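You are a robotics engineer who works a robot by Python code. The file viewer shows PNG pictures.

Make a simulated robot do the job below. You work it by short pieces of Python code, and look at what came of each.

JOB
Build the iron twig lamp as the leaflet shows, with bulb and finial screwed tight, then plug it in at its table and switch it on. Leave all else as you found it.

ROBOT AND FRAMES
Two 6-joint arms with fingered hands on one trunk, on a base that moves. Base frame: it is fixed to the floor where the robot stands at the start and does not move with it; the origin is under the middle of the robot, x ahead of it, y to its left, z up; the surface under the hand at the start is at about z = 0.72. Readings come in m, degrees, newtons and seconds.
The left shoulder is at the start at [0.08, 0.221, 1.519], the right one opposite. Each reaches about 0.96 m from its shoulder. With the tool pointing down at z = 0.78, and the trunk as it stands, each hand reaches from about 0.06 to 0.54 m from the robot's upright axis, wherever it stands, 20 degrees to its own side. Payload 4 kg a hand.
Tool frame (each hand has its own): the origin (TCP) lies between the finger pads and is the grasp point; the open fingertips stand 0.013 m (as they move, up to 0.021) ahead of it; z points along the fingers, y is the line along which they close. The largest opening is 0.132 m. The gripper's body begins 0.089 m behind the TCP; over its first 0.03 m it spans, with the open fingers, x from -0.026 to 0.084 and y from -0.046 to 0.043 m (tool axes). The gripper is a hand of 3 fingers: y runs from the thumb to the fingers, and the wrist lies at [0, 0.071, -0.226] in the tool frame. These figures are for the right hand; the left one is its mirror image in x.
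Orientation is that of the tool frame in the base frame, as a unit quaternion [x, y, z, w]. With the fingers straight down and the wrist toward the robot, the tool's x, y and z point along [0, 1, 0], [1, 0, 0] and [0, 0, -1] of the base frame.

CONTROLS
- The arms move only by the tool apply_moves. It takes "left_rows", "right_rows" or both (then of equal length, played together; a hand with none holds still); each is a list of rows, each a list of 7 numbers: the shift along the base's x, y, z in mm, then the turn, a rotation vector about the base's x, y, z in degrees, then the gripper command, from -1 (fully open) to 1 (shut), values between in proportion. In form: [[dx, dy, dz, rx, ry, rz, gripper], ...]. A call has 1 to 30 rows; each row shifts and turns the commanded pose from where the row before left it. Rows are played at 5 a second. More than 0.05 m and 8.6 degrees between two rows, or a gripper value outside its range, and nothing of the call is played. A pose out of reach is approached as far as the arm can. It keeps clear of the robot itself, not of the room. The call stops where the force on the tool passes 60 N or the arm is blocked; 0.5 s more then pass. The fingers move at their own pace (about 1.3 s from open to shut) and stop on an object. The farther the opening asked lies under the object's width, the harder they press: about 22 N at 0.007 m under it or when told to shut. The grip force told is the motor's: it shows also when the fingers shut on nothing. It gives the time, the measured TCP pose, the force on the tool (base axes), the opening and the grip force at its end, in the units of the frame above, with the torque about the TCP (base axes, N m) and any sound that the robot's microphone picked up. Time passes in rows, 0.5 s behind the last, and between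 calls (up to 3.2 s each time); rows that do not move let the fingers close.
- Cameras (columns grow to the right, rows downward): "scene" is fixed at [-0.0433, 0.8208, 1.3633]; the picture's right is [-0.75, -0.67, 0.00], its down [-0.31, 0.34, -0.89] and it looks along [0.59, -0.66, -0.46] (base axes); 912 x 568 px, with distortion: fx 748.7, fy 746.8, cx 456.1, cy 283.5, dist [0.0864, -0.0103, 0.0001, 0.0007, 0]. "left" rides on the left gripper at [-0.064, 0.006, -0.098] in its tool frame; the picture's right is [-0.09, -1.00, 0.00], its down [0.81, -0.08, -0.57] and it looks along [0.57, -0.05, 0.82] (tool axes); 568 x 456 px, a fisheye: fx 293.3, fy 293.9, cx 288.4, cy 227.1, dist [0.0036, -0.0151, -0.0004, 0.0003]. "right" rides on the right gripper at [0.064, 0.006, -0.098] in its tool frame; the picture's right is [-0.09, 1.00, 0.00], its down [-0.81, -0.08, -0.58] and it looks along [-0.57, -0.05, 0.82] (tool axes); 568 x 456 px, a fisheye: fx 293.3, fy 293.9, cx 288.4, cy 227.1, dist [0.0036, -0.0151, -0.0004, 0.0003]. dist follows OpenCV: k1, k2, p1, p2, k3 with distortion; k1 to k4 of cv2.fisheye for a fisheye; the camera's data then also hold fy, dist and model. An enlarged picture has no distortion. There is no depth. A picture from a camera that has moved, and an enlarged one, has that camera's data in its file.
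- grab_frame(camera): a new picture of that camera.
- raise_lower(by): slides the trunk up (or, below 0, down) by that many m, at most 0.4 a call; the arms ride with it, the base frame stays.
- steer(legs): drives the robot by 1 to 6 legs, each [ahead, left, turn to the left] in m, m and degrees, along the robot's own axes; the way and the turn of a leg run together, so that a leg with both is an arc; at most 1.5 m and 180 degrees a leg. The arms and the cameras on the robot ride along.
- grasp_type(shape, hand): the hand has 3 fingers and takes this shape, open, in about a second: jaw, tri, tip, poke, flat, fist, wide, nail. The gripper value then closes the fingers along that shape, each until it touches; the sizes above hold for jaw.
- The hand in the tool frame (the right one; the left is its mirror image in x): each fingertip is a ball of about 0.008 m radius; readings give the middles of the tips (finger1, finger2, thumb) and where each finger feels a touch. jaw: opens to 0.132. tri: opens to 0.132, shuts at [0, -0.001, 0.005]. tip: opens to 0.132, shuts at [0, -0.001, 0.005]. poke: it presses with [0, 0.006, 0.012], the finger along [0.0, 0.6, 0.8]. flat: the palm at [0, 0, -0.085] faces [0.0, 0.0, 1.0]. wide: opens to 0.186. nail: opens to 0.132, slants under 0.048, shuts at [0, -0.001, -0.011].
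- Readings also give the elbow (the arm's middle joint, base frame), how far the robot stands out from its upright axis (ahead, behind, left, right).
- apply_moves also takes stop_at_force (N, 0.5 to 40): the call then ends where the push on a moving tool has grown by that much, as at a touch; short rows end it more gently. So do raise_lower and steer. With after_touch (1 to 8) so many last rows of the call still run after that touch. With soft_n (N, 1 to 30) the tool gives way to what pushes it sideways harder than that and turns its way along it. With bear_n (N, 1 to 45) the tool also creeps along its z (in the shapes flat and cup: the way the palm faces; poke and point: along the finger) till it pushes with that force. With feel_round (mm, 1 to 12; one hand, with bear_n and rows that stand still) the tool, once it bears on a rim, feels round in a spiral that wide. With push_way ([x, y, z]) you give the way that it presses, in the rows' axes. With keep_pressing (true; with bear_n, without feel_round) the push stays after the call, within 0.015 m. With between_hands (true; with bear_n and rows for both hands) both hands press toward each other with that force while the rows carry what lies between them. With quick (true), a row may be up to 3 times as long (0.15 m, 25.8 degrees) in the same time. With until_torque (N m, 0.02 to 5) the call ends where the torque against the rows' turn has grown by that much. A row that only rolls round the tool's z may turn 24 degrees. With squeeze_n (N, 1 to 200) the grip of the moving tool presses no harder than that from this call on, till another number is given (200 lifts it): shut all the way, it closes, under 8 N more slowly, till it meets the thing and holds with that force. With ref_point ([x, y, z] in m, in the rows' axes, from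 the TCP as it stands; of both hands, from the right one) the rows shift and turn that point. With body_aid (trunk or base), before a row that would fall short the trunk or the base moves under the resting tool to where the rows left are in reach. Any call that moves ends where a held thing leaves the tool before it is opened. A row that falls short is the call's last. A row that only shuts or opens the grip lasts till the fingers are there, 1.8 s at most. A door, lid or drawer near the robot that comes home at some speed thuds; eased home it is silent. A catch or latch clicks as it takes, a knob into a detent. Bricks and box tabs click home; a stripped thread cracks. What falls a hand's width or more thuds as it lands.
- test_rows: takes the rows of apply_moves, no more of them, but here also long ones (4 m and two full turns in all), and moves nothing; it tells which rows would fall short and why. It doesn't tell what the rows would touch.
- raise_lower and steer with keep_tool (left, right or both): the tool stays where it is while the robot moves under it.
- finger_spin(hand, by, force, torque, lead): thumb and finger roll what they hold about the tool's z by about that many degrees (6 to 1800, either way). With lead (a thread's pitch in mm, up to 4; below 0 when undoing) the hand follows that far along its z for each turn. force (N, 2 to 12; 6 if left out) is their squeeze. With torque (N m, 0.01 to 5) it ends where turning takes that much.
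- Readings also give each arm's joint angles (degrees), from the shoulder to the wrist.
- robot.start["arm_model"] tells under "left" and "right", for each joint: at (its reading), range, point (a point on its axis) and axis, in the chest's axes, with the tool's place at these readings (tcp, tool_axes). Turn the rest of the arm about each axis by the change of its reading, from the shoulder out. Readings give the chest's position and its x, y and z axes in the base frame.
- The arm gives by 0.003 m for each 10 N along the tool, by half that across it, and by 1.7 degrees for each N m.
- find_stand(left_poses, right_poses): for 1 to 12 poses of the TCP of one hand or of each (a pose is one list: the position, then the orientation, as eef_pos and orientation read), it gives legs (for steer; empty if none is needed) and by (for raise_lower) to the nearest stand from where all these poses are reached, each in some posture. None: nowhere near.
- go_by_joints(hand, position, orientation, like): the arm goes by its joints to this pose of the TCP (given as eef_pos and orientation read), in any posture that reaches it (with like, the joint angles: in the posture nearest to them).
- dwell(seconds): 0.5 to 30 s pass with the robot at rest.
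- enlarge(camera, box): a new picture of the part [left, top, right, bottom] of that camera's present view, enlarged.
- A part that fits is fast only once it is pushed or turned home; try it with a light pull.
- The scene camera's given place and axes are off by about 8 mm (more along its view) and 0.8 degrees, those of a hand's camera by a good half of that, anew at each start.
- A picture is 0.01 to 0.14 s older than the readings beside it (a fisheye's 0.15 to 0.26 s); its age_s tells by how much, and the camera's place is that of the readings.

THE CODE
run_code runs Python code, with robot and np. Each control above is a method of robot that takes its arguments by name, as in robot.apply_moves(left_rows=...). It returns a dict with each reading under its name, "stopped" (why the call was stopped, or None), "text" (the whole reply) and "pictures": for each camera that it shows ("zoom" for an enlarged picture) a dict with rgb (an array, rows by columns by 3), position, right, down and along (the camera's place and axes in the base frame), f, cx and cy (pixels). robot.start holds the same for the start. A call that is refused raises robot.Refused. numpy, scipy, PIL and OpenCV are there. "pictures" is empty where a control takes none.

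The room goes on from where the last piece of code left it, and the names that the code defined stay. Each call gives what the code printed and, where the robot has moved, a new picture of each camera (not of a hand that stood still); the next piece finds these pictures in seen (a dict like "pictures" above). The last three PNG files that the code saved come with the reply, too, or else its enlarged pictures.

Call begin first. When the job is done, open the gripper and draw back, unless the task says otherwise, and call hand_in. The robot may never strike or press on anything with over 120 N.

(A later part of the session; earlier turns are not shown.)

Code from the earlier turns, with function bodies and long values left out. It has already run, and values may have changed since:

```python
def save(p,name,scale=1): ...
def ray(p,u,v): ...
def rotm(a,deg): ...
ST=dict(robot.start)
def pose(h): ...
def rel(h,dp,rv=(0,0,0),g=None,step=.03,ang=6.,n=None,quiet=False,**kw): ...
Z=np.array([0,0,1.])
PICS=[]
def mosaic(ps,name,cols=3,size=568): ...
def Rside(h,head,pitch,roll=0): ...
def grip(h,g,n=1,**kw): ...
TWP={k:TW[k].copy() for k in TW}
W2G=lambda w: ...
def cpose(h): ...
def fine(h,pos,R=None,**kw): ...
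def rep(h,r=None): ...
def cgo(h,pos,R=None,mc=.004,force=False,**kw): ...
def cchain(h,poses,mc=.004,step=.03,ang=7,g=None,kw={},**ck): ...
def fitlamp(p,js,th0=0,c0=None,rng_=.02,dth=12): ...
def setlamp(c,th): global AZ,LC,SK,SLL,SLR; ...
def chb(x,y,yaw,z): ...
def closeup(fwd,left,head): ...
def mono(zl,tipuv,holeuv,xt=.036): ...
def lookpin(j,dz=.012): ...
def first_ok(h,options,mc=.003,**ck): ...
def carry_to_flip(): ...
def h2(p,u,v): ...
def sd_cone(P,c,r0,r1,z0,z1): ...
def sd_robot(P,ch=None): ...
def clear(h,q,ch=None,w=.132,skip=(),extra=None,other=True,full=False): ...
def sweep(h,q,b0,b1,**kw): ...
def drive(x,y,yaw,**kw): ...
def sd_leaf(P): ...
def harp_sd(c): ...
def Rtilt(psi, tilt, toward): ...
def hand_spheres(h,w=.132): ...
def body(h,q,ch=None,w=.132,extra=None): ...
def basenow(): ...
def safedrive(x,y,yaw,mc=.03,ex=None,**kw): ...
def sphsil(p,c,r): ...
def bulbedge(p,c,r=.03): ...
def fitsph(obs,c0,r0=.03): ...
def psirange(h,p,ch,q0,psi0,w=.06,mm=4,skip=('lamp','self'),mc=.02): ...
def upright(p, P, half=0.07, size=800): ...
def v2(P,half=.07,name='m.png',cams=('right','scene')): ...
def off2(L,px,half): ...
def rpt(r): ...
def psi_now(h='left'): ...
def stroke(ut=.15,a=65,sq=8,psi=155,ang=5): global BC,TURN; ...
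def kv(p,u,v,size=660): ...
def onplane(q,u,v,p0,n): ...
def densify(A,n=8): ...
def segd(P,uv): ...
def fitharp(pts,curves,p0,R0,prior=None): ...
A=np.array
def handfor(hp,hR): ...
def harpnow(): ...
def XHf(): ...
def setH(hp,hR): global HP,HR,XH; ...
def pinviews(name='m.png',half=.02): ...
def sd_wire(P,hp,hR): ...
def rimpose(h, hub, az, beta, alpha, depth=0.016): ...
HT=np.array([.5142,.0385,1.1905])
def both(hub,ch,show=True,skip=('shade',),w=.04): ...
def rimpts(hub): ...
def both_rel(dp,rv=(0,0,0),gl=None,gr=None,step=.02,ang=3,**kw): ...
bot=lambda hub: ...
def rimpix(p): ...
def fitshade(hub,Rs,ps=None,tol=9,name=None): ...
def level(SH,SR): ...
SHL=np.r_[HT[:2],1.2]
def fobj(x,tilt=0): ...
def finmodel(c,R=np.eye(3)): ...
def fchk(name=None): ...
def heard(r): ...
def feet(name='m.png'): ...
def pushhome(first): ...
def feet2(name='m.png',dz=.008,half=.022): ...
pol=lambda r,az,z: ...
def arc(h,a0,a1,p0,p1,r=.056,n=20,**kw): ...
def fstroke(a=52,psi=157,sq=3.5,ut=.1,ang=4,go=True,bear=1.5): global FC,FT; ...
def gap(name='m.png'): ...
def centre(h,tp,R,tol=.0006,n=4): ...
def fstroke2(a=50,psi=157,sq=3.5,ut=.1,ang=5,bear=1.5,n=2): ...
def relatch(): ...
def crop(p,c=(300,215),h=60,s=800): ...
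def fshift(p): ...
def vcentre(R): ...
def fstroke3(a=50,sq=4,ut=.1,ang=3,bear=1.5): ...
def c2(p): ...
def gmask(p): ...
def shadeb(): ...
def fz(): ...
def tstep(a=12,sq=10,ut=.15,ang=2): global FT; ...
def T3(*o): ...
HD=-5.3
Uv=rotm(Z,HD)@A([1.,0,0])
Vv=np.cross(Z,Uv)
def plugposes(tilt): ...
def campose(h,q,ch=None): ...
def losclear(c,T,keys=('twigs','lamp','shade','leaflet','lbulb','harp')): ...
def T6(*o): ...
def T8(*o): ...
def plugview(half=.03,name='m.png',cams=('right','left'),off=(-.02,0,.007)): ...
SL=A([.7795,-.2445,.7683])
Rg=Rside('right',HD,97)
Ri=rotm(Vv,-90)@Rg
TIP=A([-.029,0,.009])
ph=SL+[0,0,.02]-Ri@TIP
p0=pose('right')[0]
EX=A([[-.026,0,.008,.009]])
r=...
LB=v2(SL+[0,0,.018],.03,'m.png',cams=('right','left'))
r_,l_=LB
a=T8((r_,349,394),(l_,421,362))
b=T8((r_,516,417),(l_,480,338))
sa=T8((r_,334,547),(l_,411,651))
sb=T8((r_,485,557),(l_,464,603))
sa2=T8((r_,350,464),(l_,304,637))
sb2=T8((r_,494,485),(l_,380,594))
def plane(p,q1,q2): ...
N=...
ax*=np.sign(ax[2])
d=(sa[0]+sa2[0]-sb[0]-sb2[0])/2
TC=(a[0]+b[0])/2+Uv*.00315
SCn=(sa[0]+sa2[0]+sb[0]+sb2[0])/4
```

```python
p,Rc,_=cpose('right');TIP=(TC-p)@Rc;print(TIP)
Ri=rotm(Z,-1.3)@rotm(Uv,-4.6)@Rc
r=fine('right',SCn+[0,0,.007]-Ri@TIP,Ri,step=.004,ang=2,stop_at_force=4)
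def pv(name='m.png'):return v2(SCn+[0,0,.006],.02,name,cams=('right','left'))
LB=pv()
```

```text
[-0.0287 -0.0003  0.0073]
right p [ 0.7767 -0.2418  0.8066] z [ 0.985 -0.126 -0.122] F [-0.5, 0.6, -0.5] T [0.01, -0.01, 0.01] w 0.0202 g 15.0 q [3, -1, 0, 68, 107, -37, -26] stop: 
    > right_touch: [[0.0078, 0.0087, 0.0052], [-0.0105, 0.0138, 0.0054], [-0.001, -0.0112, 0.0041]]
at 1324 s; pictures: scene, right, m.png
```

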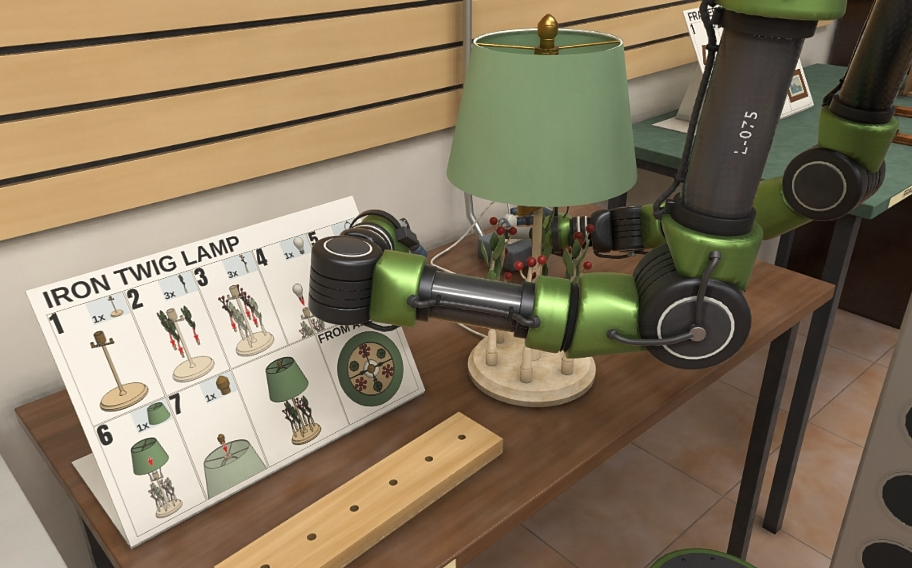

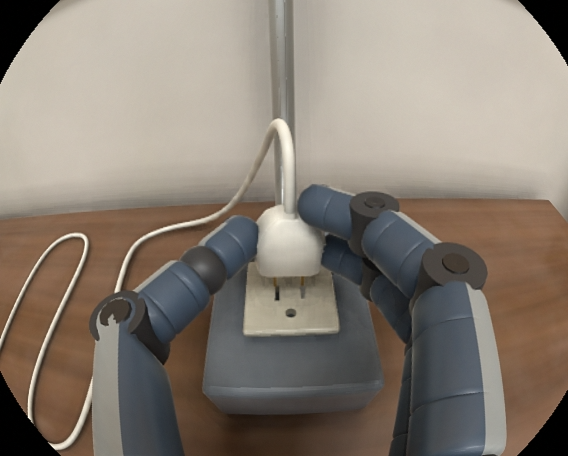

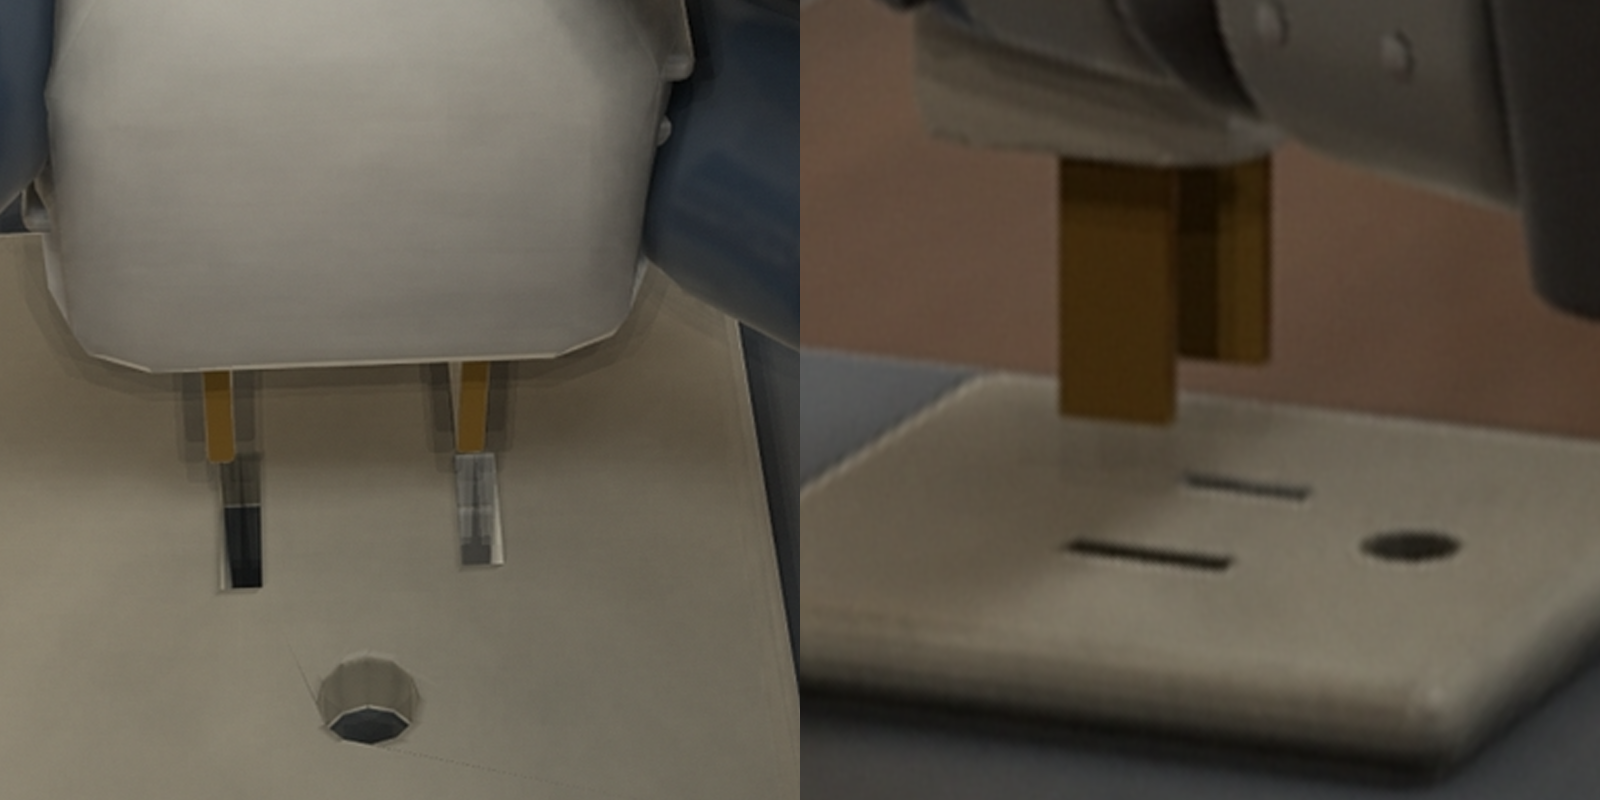

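```python
d=off2(LB,[14,32],.02);print(d)
r=rel('right',d+[0,0,-.0045],step=.0015,stop_at_force=3)
LB=pv()
```

```text
[-0.0015 -0.0005  0.    ]
right p [ 0.7745 -0.2427  0.7991] z [ 0.984 -0.128 -0.122] F [-0.7, -0.6, -0.2] T [0.01, 0.03, 0.01] w 0.0202 g 14.9 q [3, 0, 0, 67, 109, -38, -28] stop: 
    > right_touch: [[0.008, 0.009, 0.005], [-0.0112, 0.0137, 0.005], [-0.0013, -0.0116, 0.0036]]
at 1326 s; pictures: scene, right, m.png
```

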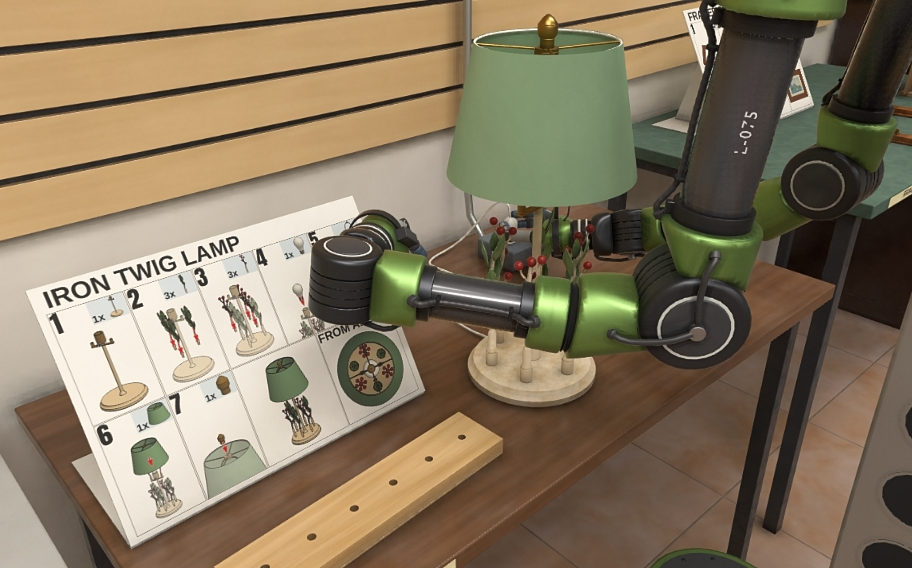

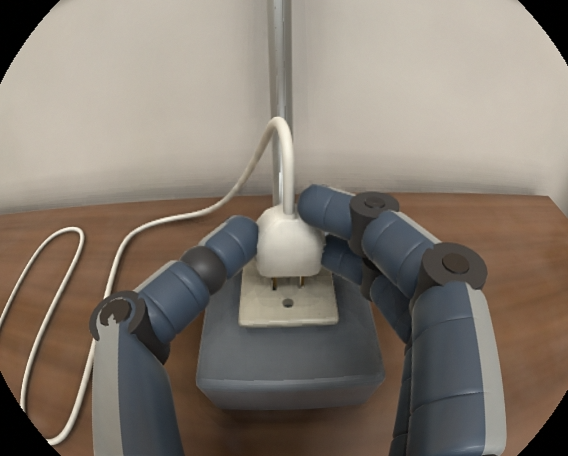

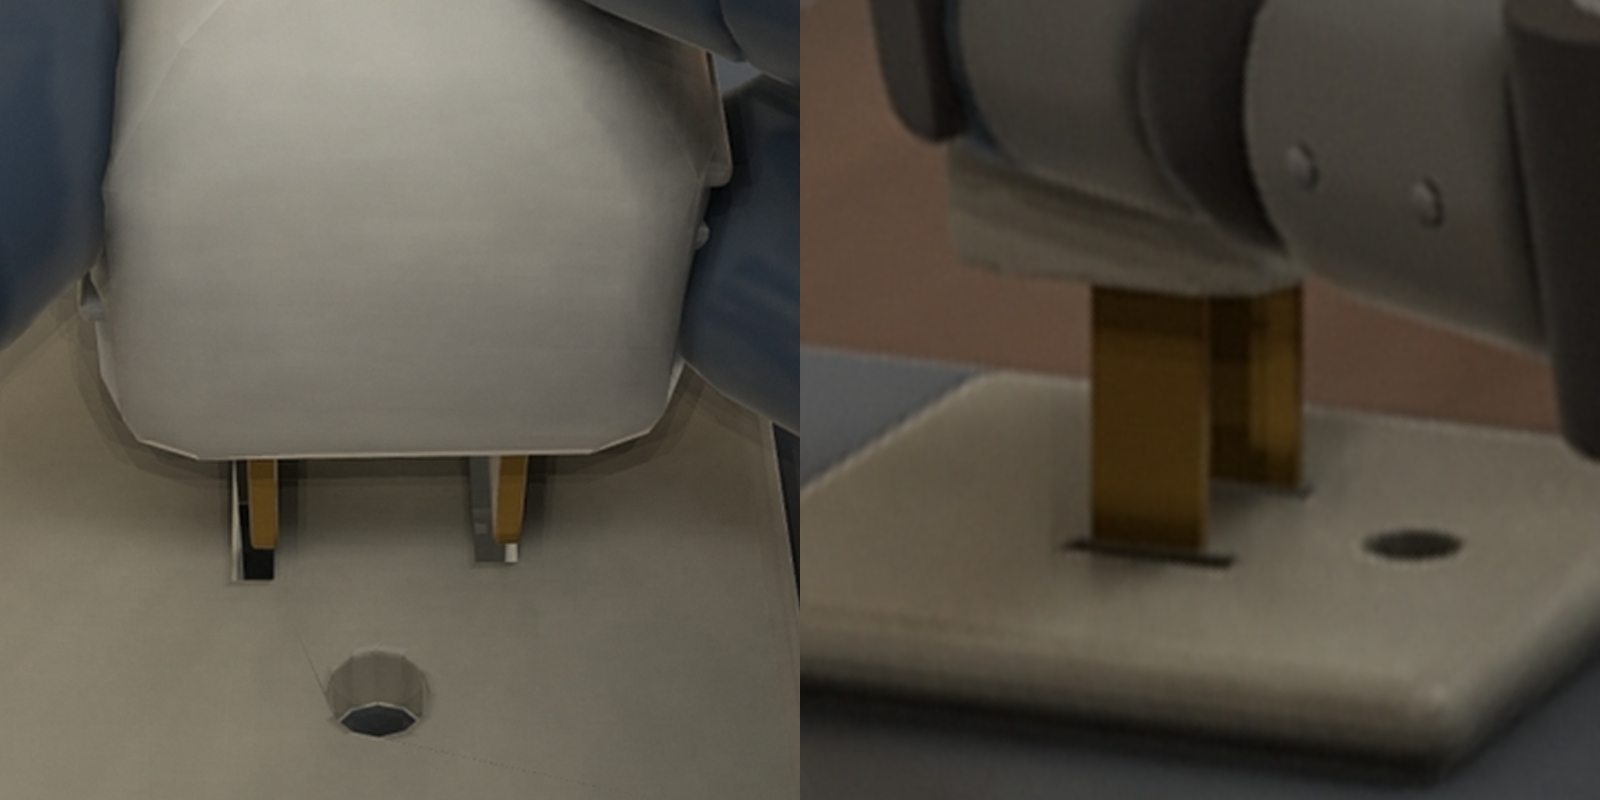

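```python
r=rel('right',[0,.0005,-.004],step=.001,stop_at_force=6);rpt(r)
LB=pv()
```

```text
right p [ 0.7746 -0.2431  0.7967] z [ 0.985 -0.126 -0.122] F [-0.3, -0.1, -0.5] T [0.0, 0.01, -0.04] w 0.0202 g 14.9 q [3, 0, 0, 66, 110, -38, -29] stop: 
    > right_touch: [[0.0083, 0.0087, 0.0049], [-0.0114, 0.0131, 0.0057], [-0.0008, -0.0114, 0.0035]]
   >> right joints allow a turn about the tool's z of: [50.0, -260.0]
at 1327 s; pictures: scene, right, m.png
```

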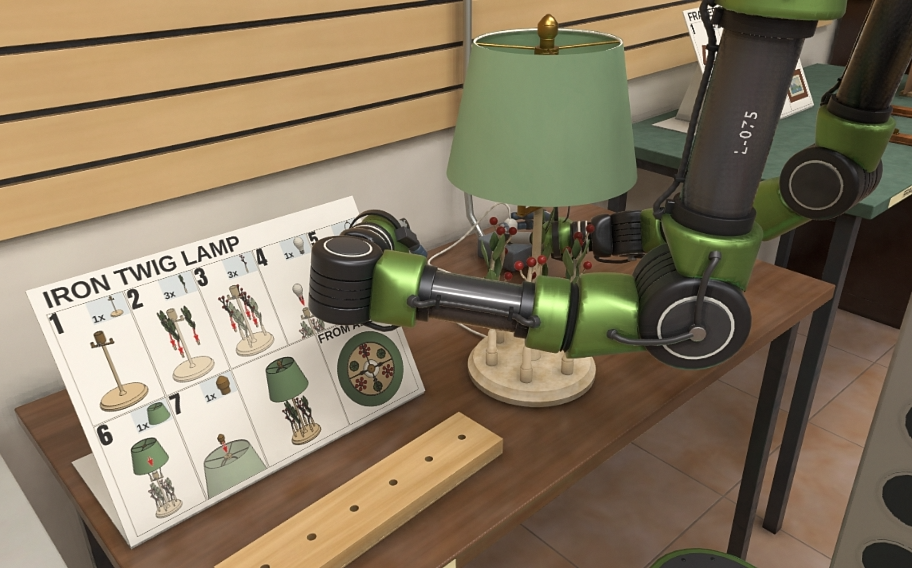

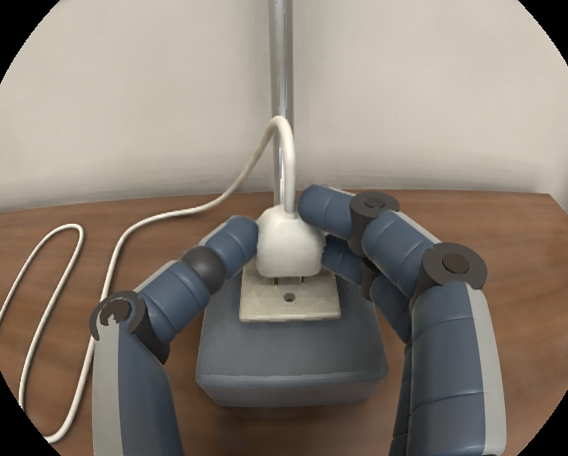

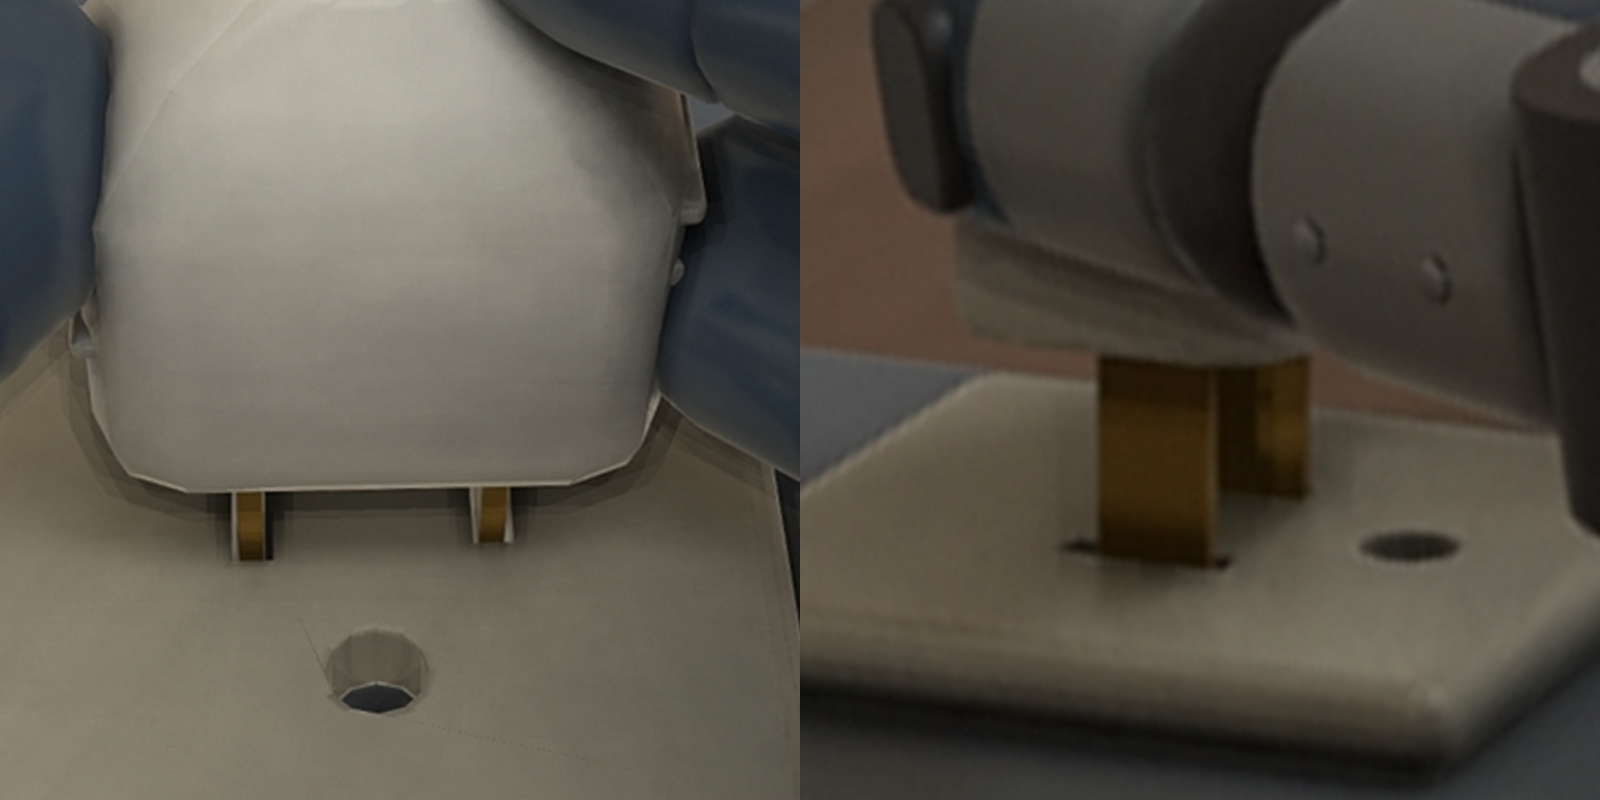

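```python
r=grip('right',1,1,squeeze_n=20)
r=rel('right',[0.0002,0,-.007],step=.001,stop_at_force=15);rpt(r)
LB=pv()
```

```text
right p [ 0.775  -0.2409  0.7871] z [ 0.985 -0.126 -0.122] F [-0.5, -1.1, 0.0] T [0.03, -0.04, -0.03] w 0.0197 g 20.1 q [3, 1, 0, 63, 112, -38, -31] stop: 
    > right_touch: [[0.0088, 0.0076, 0.0056], [-0.0113, 0.014, 0.0058], [-0.0014, -0.0134, 0.003]]
   >> right joints allow a turn about the tool's z of: [50.0, -260.0]
at 1330 s; pictures: scene, right, m.png
```

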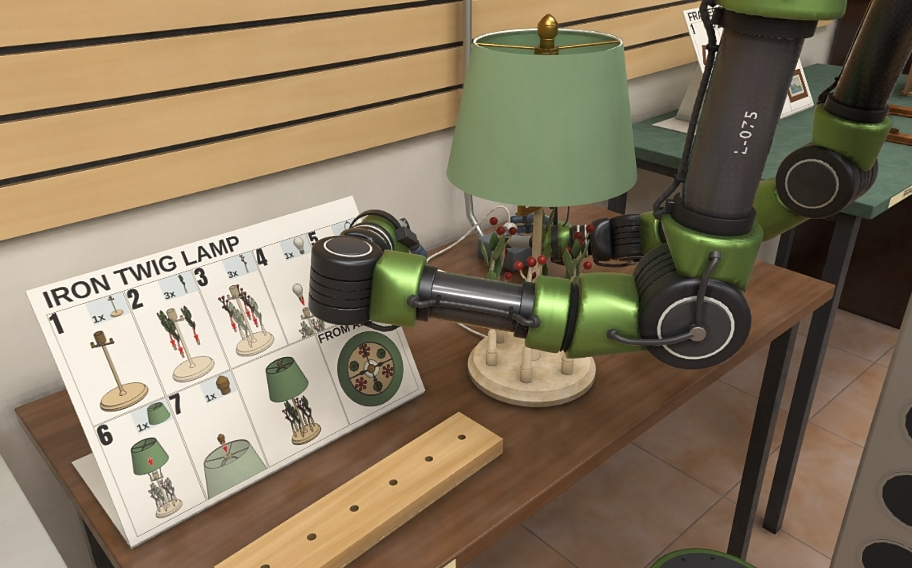

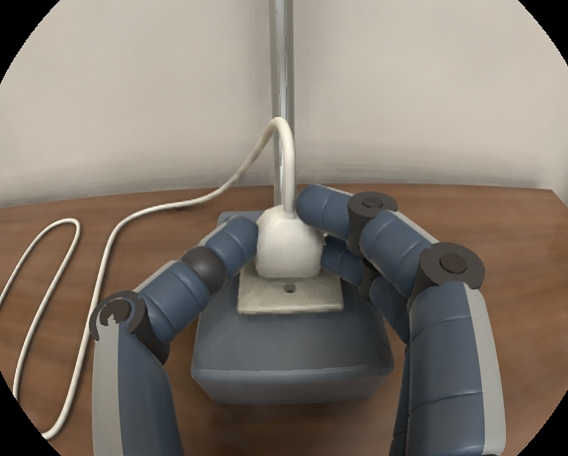

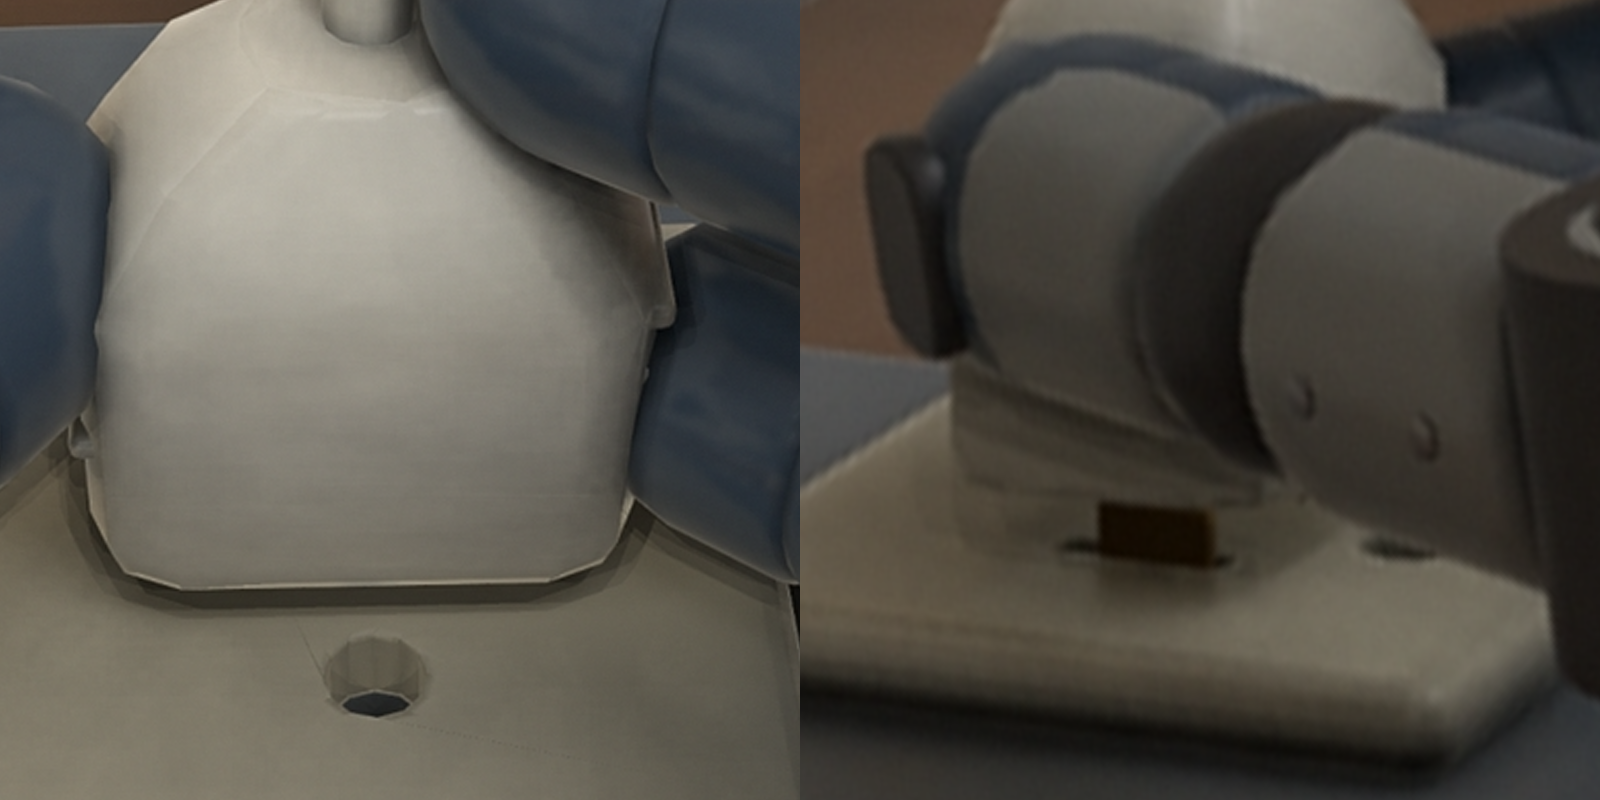

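```python
r=rel('right',[0,0,-.008],step=.001,stop_at_force=15);rpt(r)
LB=pv()
```

```text
right p [ 0.7752 -0.2422  0.7856] z [ 0.986 -0.125 -0.111] F [-2.8, -0.6, 11.0] T [-0.08, -0.05, 0.01] w 0.0204 g 20.1 q [3, 2, 0, 61, 113, -39, -34] stop: 
    > right_touch: [[0.0082, 0.009, 0.0053], [-0.011, 0.0138, 0.0039], [0.0004, -0.013, 0.003]]
    > heard: snap
   >> right joints allow a turn about the tool's z of: [50.0, -220.0]
   >> heard: snap
at 1332 s; pictures: scene, right, m.png
```

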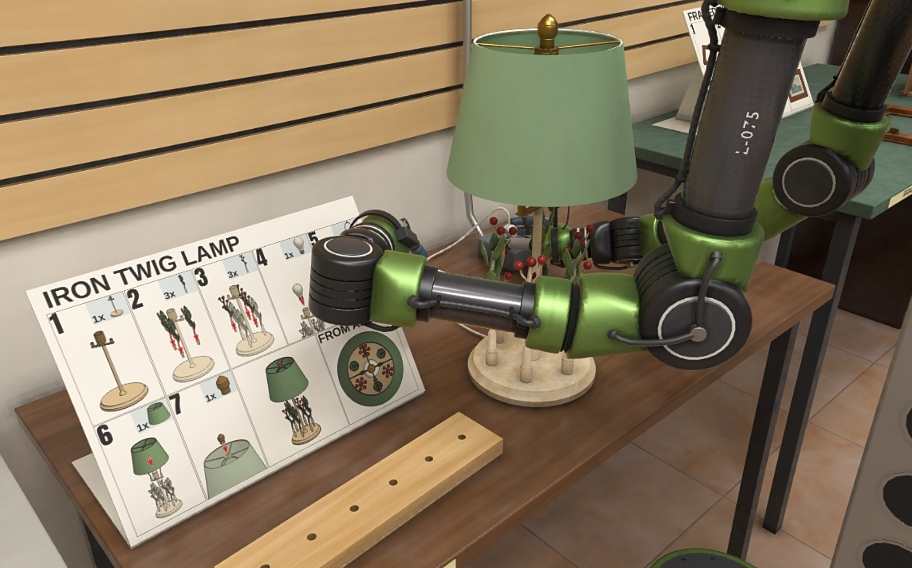

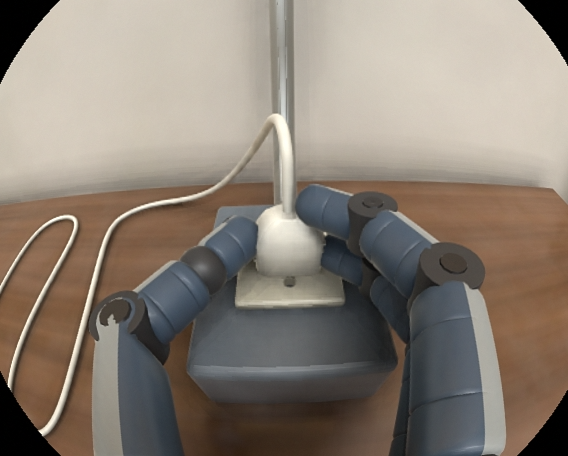

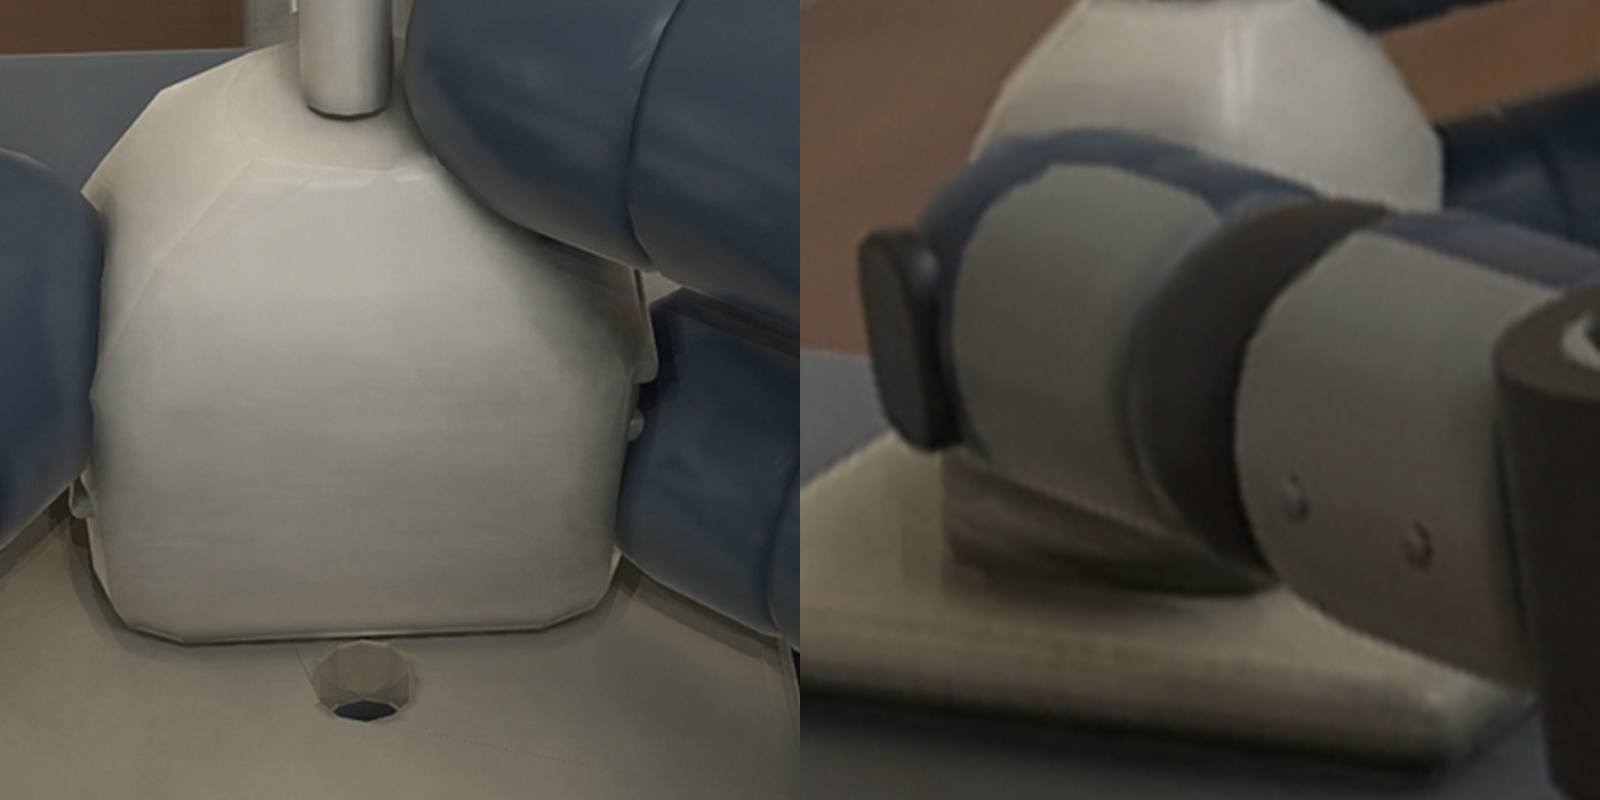

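```python
r=rel('right',[0,0,.001],step=.001);rpt(r)
r=grip('right',W2G(.055),2);rpt(r);rep('right')
r=rel('right',[0,0,.004],step=.002,stop_at_force=4);rpt(r)
r=rel('right',-Uv*.05+[0,0,.01],step=.006,stop_at_force=4);rpt(r)
LB=v2(SCn+[0,0,.012],.03,'m.png',cams=('right','left'))
```

```text
right p [ 0.7752 -0.2422  0.7857] z [ 0.986 -0.125 -0.114] F [-3.1, 0.0, 7.7] T [-0.1, -0.03, -0.04] w 0.0204 g 19.7 q [3, 2, 0, 61, 113, -39, -34] stop: 
    > right_touch: [[0.008, 0.0095, 0.0051], [-0.0117, 0.014, 0.0036], [-0.0002, -0.0135, 0.0028]]
   >> right joints allow a turn about the tool's z of: [50.0, -230.0]
   >> right joints allow a turn about the tool's z of: [50.0, -240.0]
right p [ 0.7752 -0.2426  0.7861] z [ 0.986 -0.125 -0.114] F [0.2, -0.4, 0.1] T [0.02, 0.0, 0.03] w 0.0548 g 0.1 q [3, 1, 0, 62, 113, -39, -33] stop: 
right p [ 0.7742 -0.2415  0.786 ] z [ 0.986 -0.125 -0.114] F [0.0, -1.3, -0.3] T [-0.01, -0.03, -0.01] w 0.0548 g 0.1 q [3, 1, 0, 62, 113, -39, -33] stop: 
   >> right joints allow a turn about the tool's z of: [50.0, -240.0]
right p [ 0.7257 -0.2375  0.7949] z [ 0.986 -0.124 -0.112] F [0.1, 0.6, -0.6] T [0.01, 0.02, 0.03] w 0.0549 g 0.1 q [2, -7, 0, 73, 110, -37, -30] stop: 
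   >> right joints allow a turn about the tool's z of: [50.0, -260.0]
at 1338 s; pictures: scene, right, m.png
```

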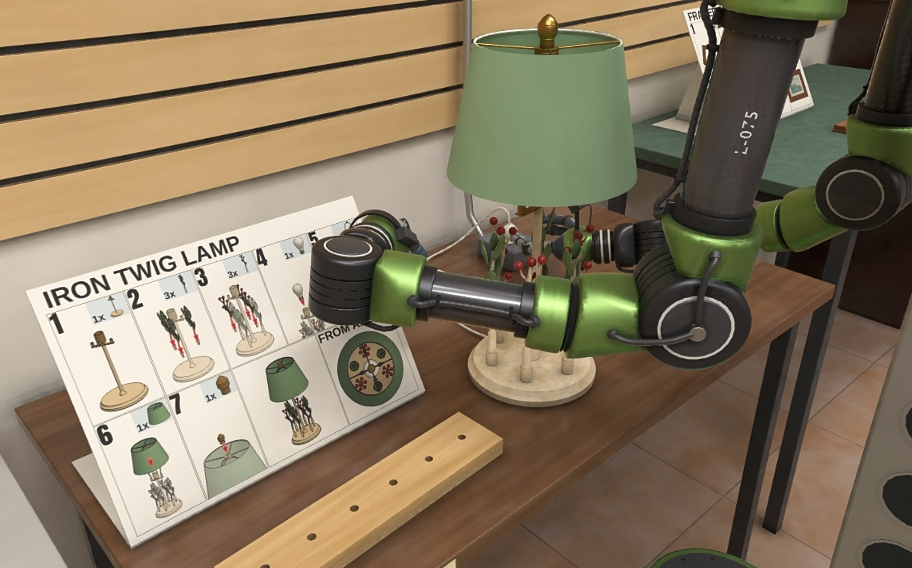

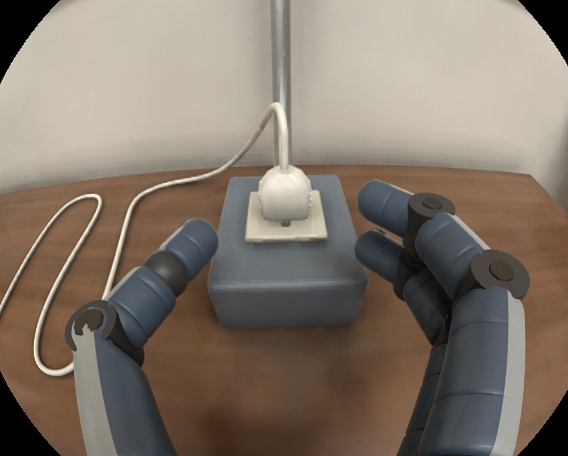

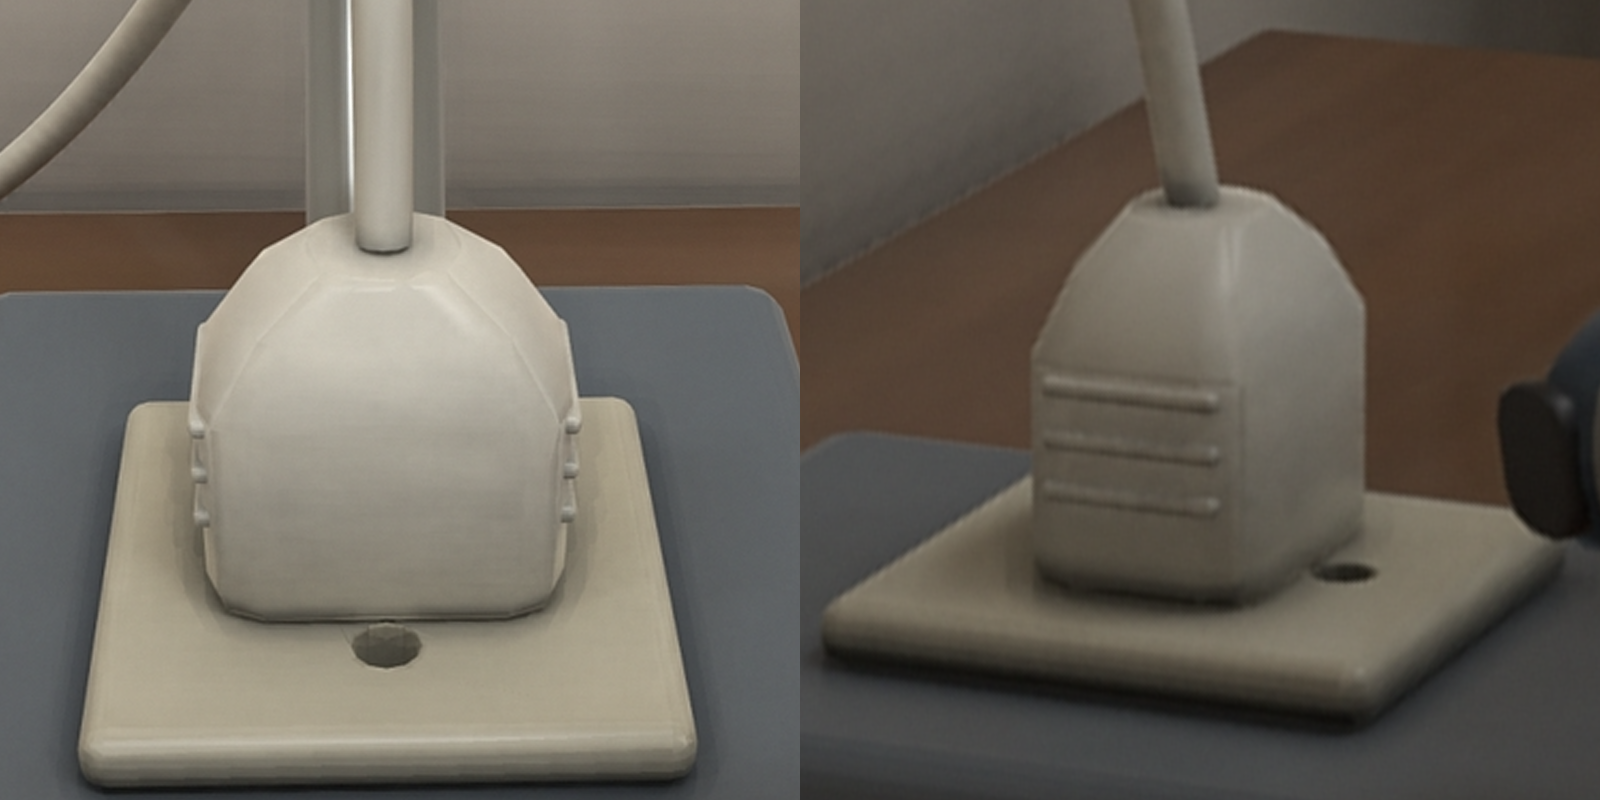

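```python
r=cgo('right',[.66,-.27,.88],None,step=.02)
KN=A([.467,.0395,1.01])
LK=v2(KN+[.02,0,0],.05,None,cams=('left',));LK2=v2(KN+[.02,0,-.02],.12,None,cams=('left',))
mosaic(LK+LK2,'m.png',2,800)
```

```text
check {'ok': True, 'clear': (0.017, 'outlet'), 'margin': np.float64(45.1), 'jump': 3, 'q': array([ 11.4, -20.9,   0. ,  99.1,  90.6, -43.8,  -8. ])}
right p [ 0.6595 -0.2684  0.8802] z [ 0.985 -0.122 -0.12 ] F [0.7, 0.9, 0.6] T [0.0, 0.01, 0.03] w 0.0549 g 0.1 q [11, -22, 0, 100, 90, -44, -7] stop: 
at 1340 s; pictures: scene, right, m.png
```

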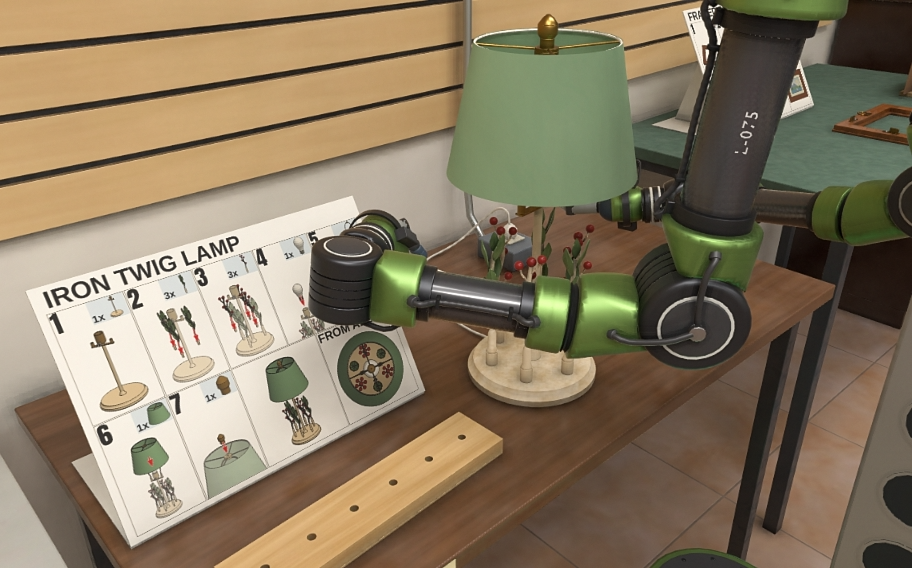

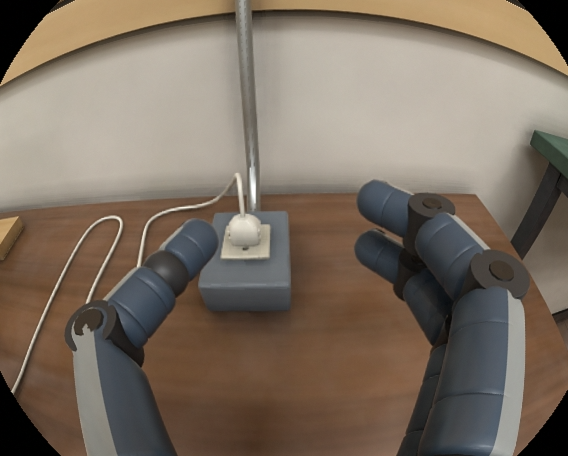

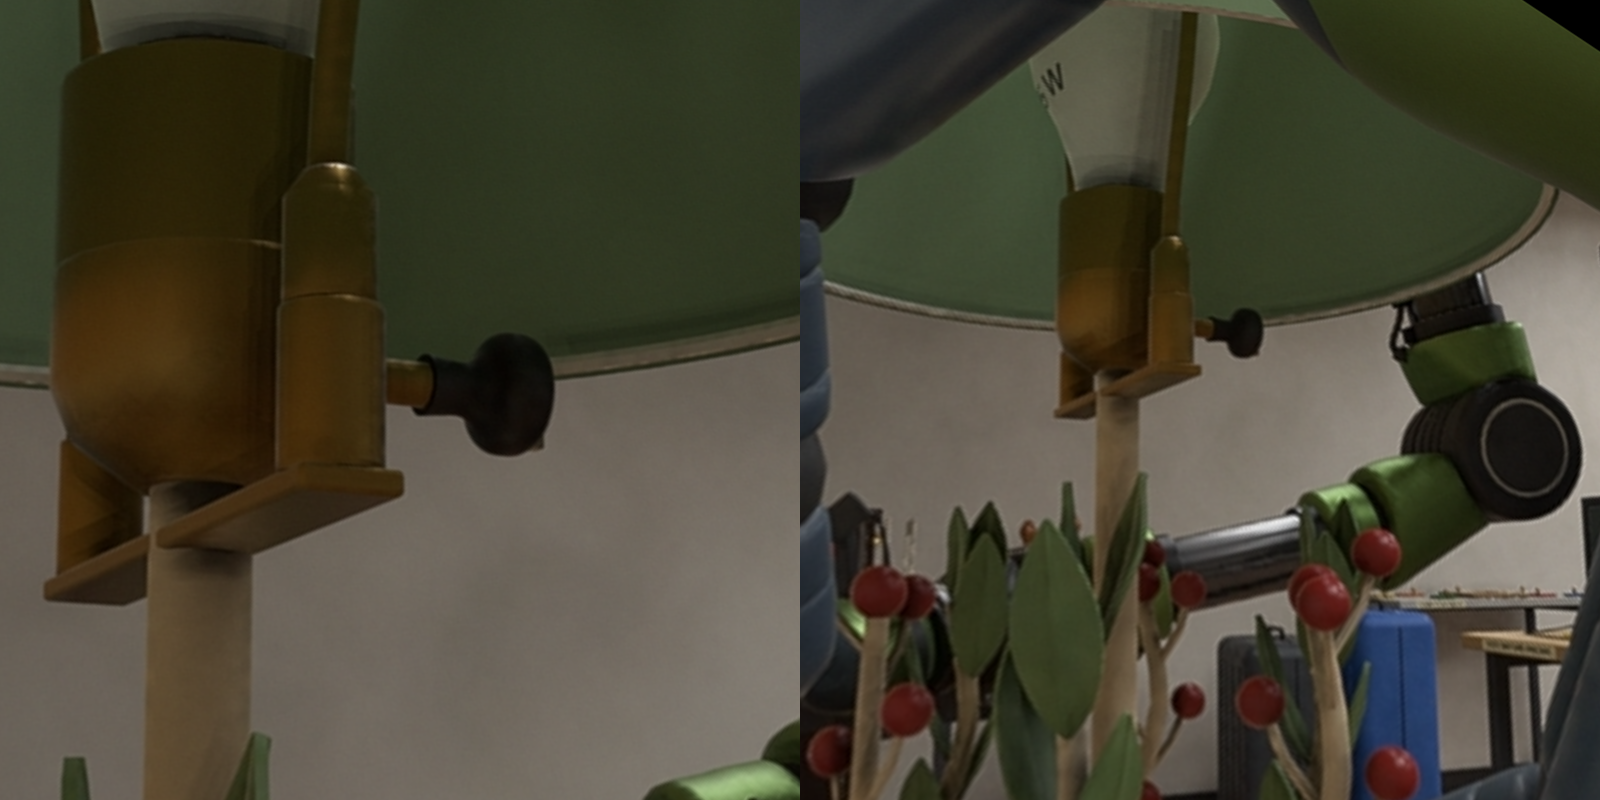

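```python
olds=[p for p in PICS if p['cam']=='right' and p['st']['clock']>1190 and p['st']['clock']<1198 and p['rgb'].shape[:2]==(456,568) or (p['cam']=='right' and 1196<p['st']['clock']<1198)]
cand=[(p['id'],p['rgb'].shape,round(p['f'])) for p in olds][-8:];print(cand)
print(TWP)
big=[p for p in olds if p['rgb'].shape[:2]!=(456,568) or p['f']>400]
ur=upright(big[-3],np.r_[HT[:2],1.012],.05);save(ur,'u.png')
def sd_shell(P):
    r=np.linalg.norm(P[:,:2]-SHL[:2],axis=1);Q=np.c_[r,P[:,2]];a=A([.127,1.034]);b=A([.089,1.203]);t=np.clip((Q-a)@(b-a)/((b-a)@(b-a)),0,1)
    return np.linalg.norm(Q-a-t[:,None]*(b-a),axis=1)
print(SHL)
```

```text
[(626, (568, 568, 3), 2119), (628, (456, 568, 3), 293), (629, (456, 568, 3), 293), (630, (568, 568, 3), 1086), (631, (456, 568, 3), 293), (632, (568, 568, 3), 2119), (633, (456, 568, 3), 293), (634, (568, 568, 3), 2119)]
{1: array([0.546 , 0.0948, 0.7681]), 2: array([ 0.5456, -0.0161,  0.7681]), 3: array([0.5778, 0.0392, 0.7681]), 4: array([ 0.4816, -0.0158,  0.7681]), 5: array([0.4498, 0.0397, 0.7681]), 6: array([0.482 , 0.095 , 0.7681])}
[0.5142 0.0385 1.2   ]
at 1340 s; pictures: u.png
```

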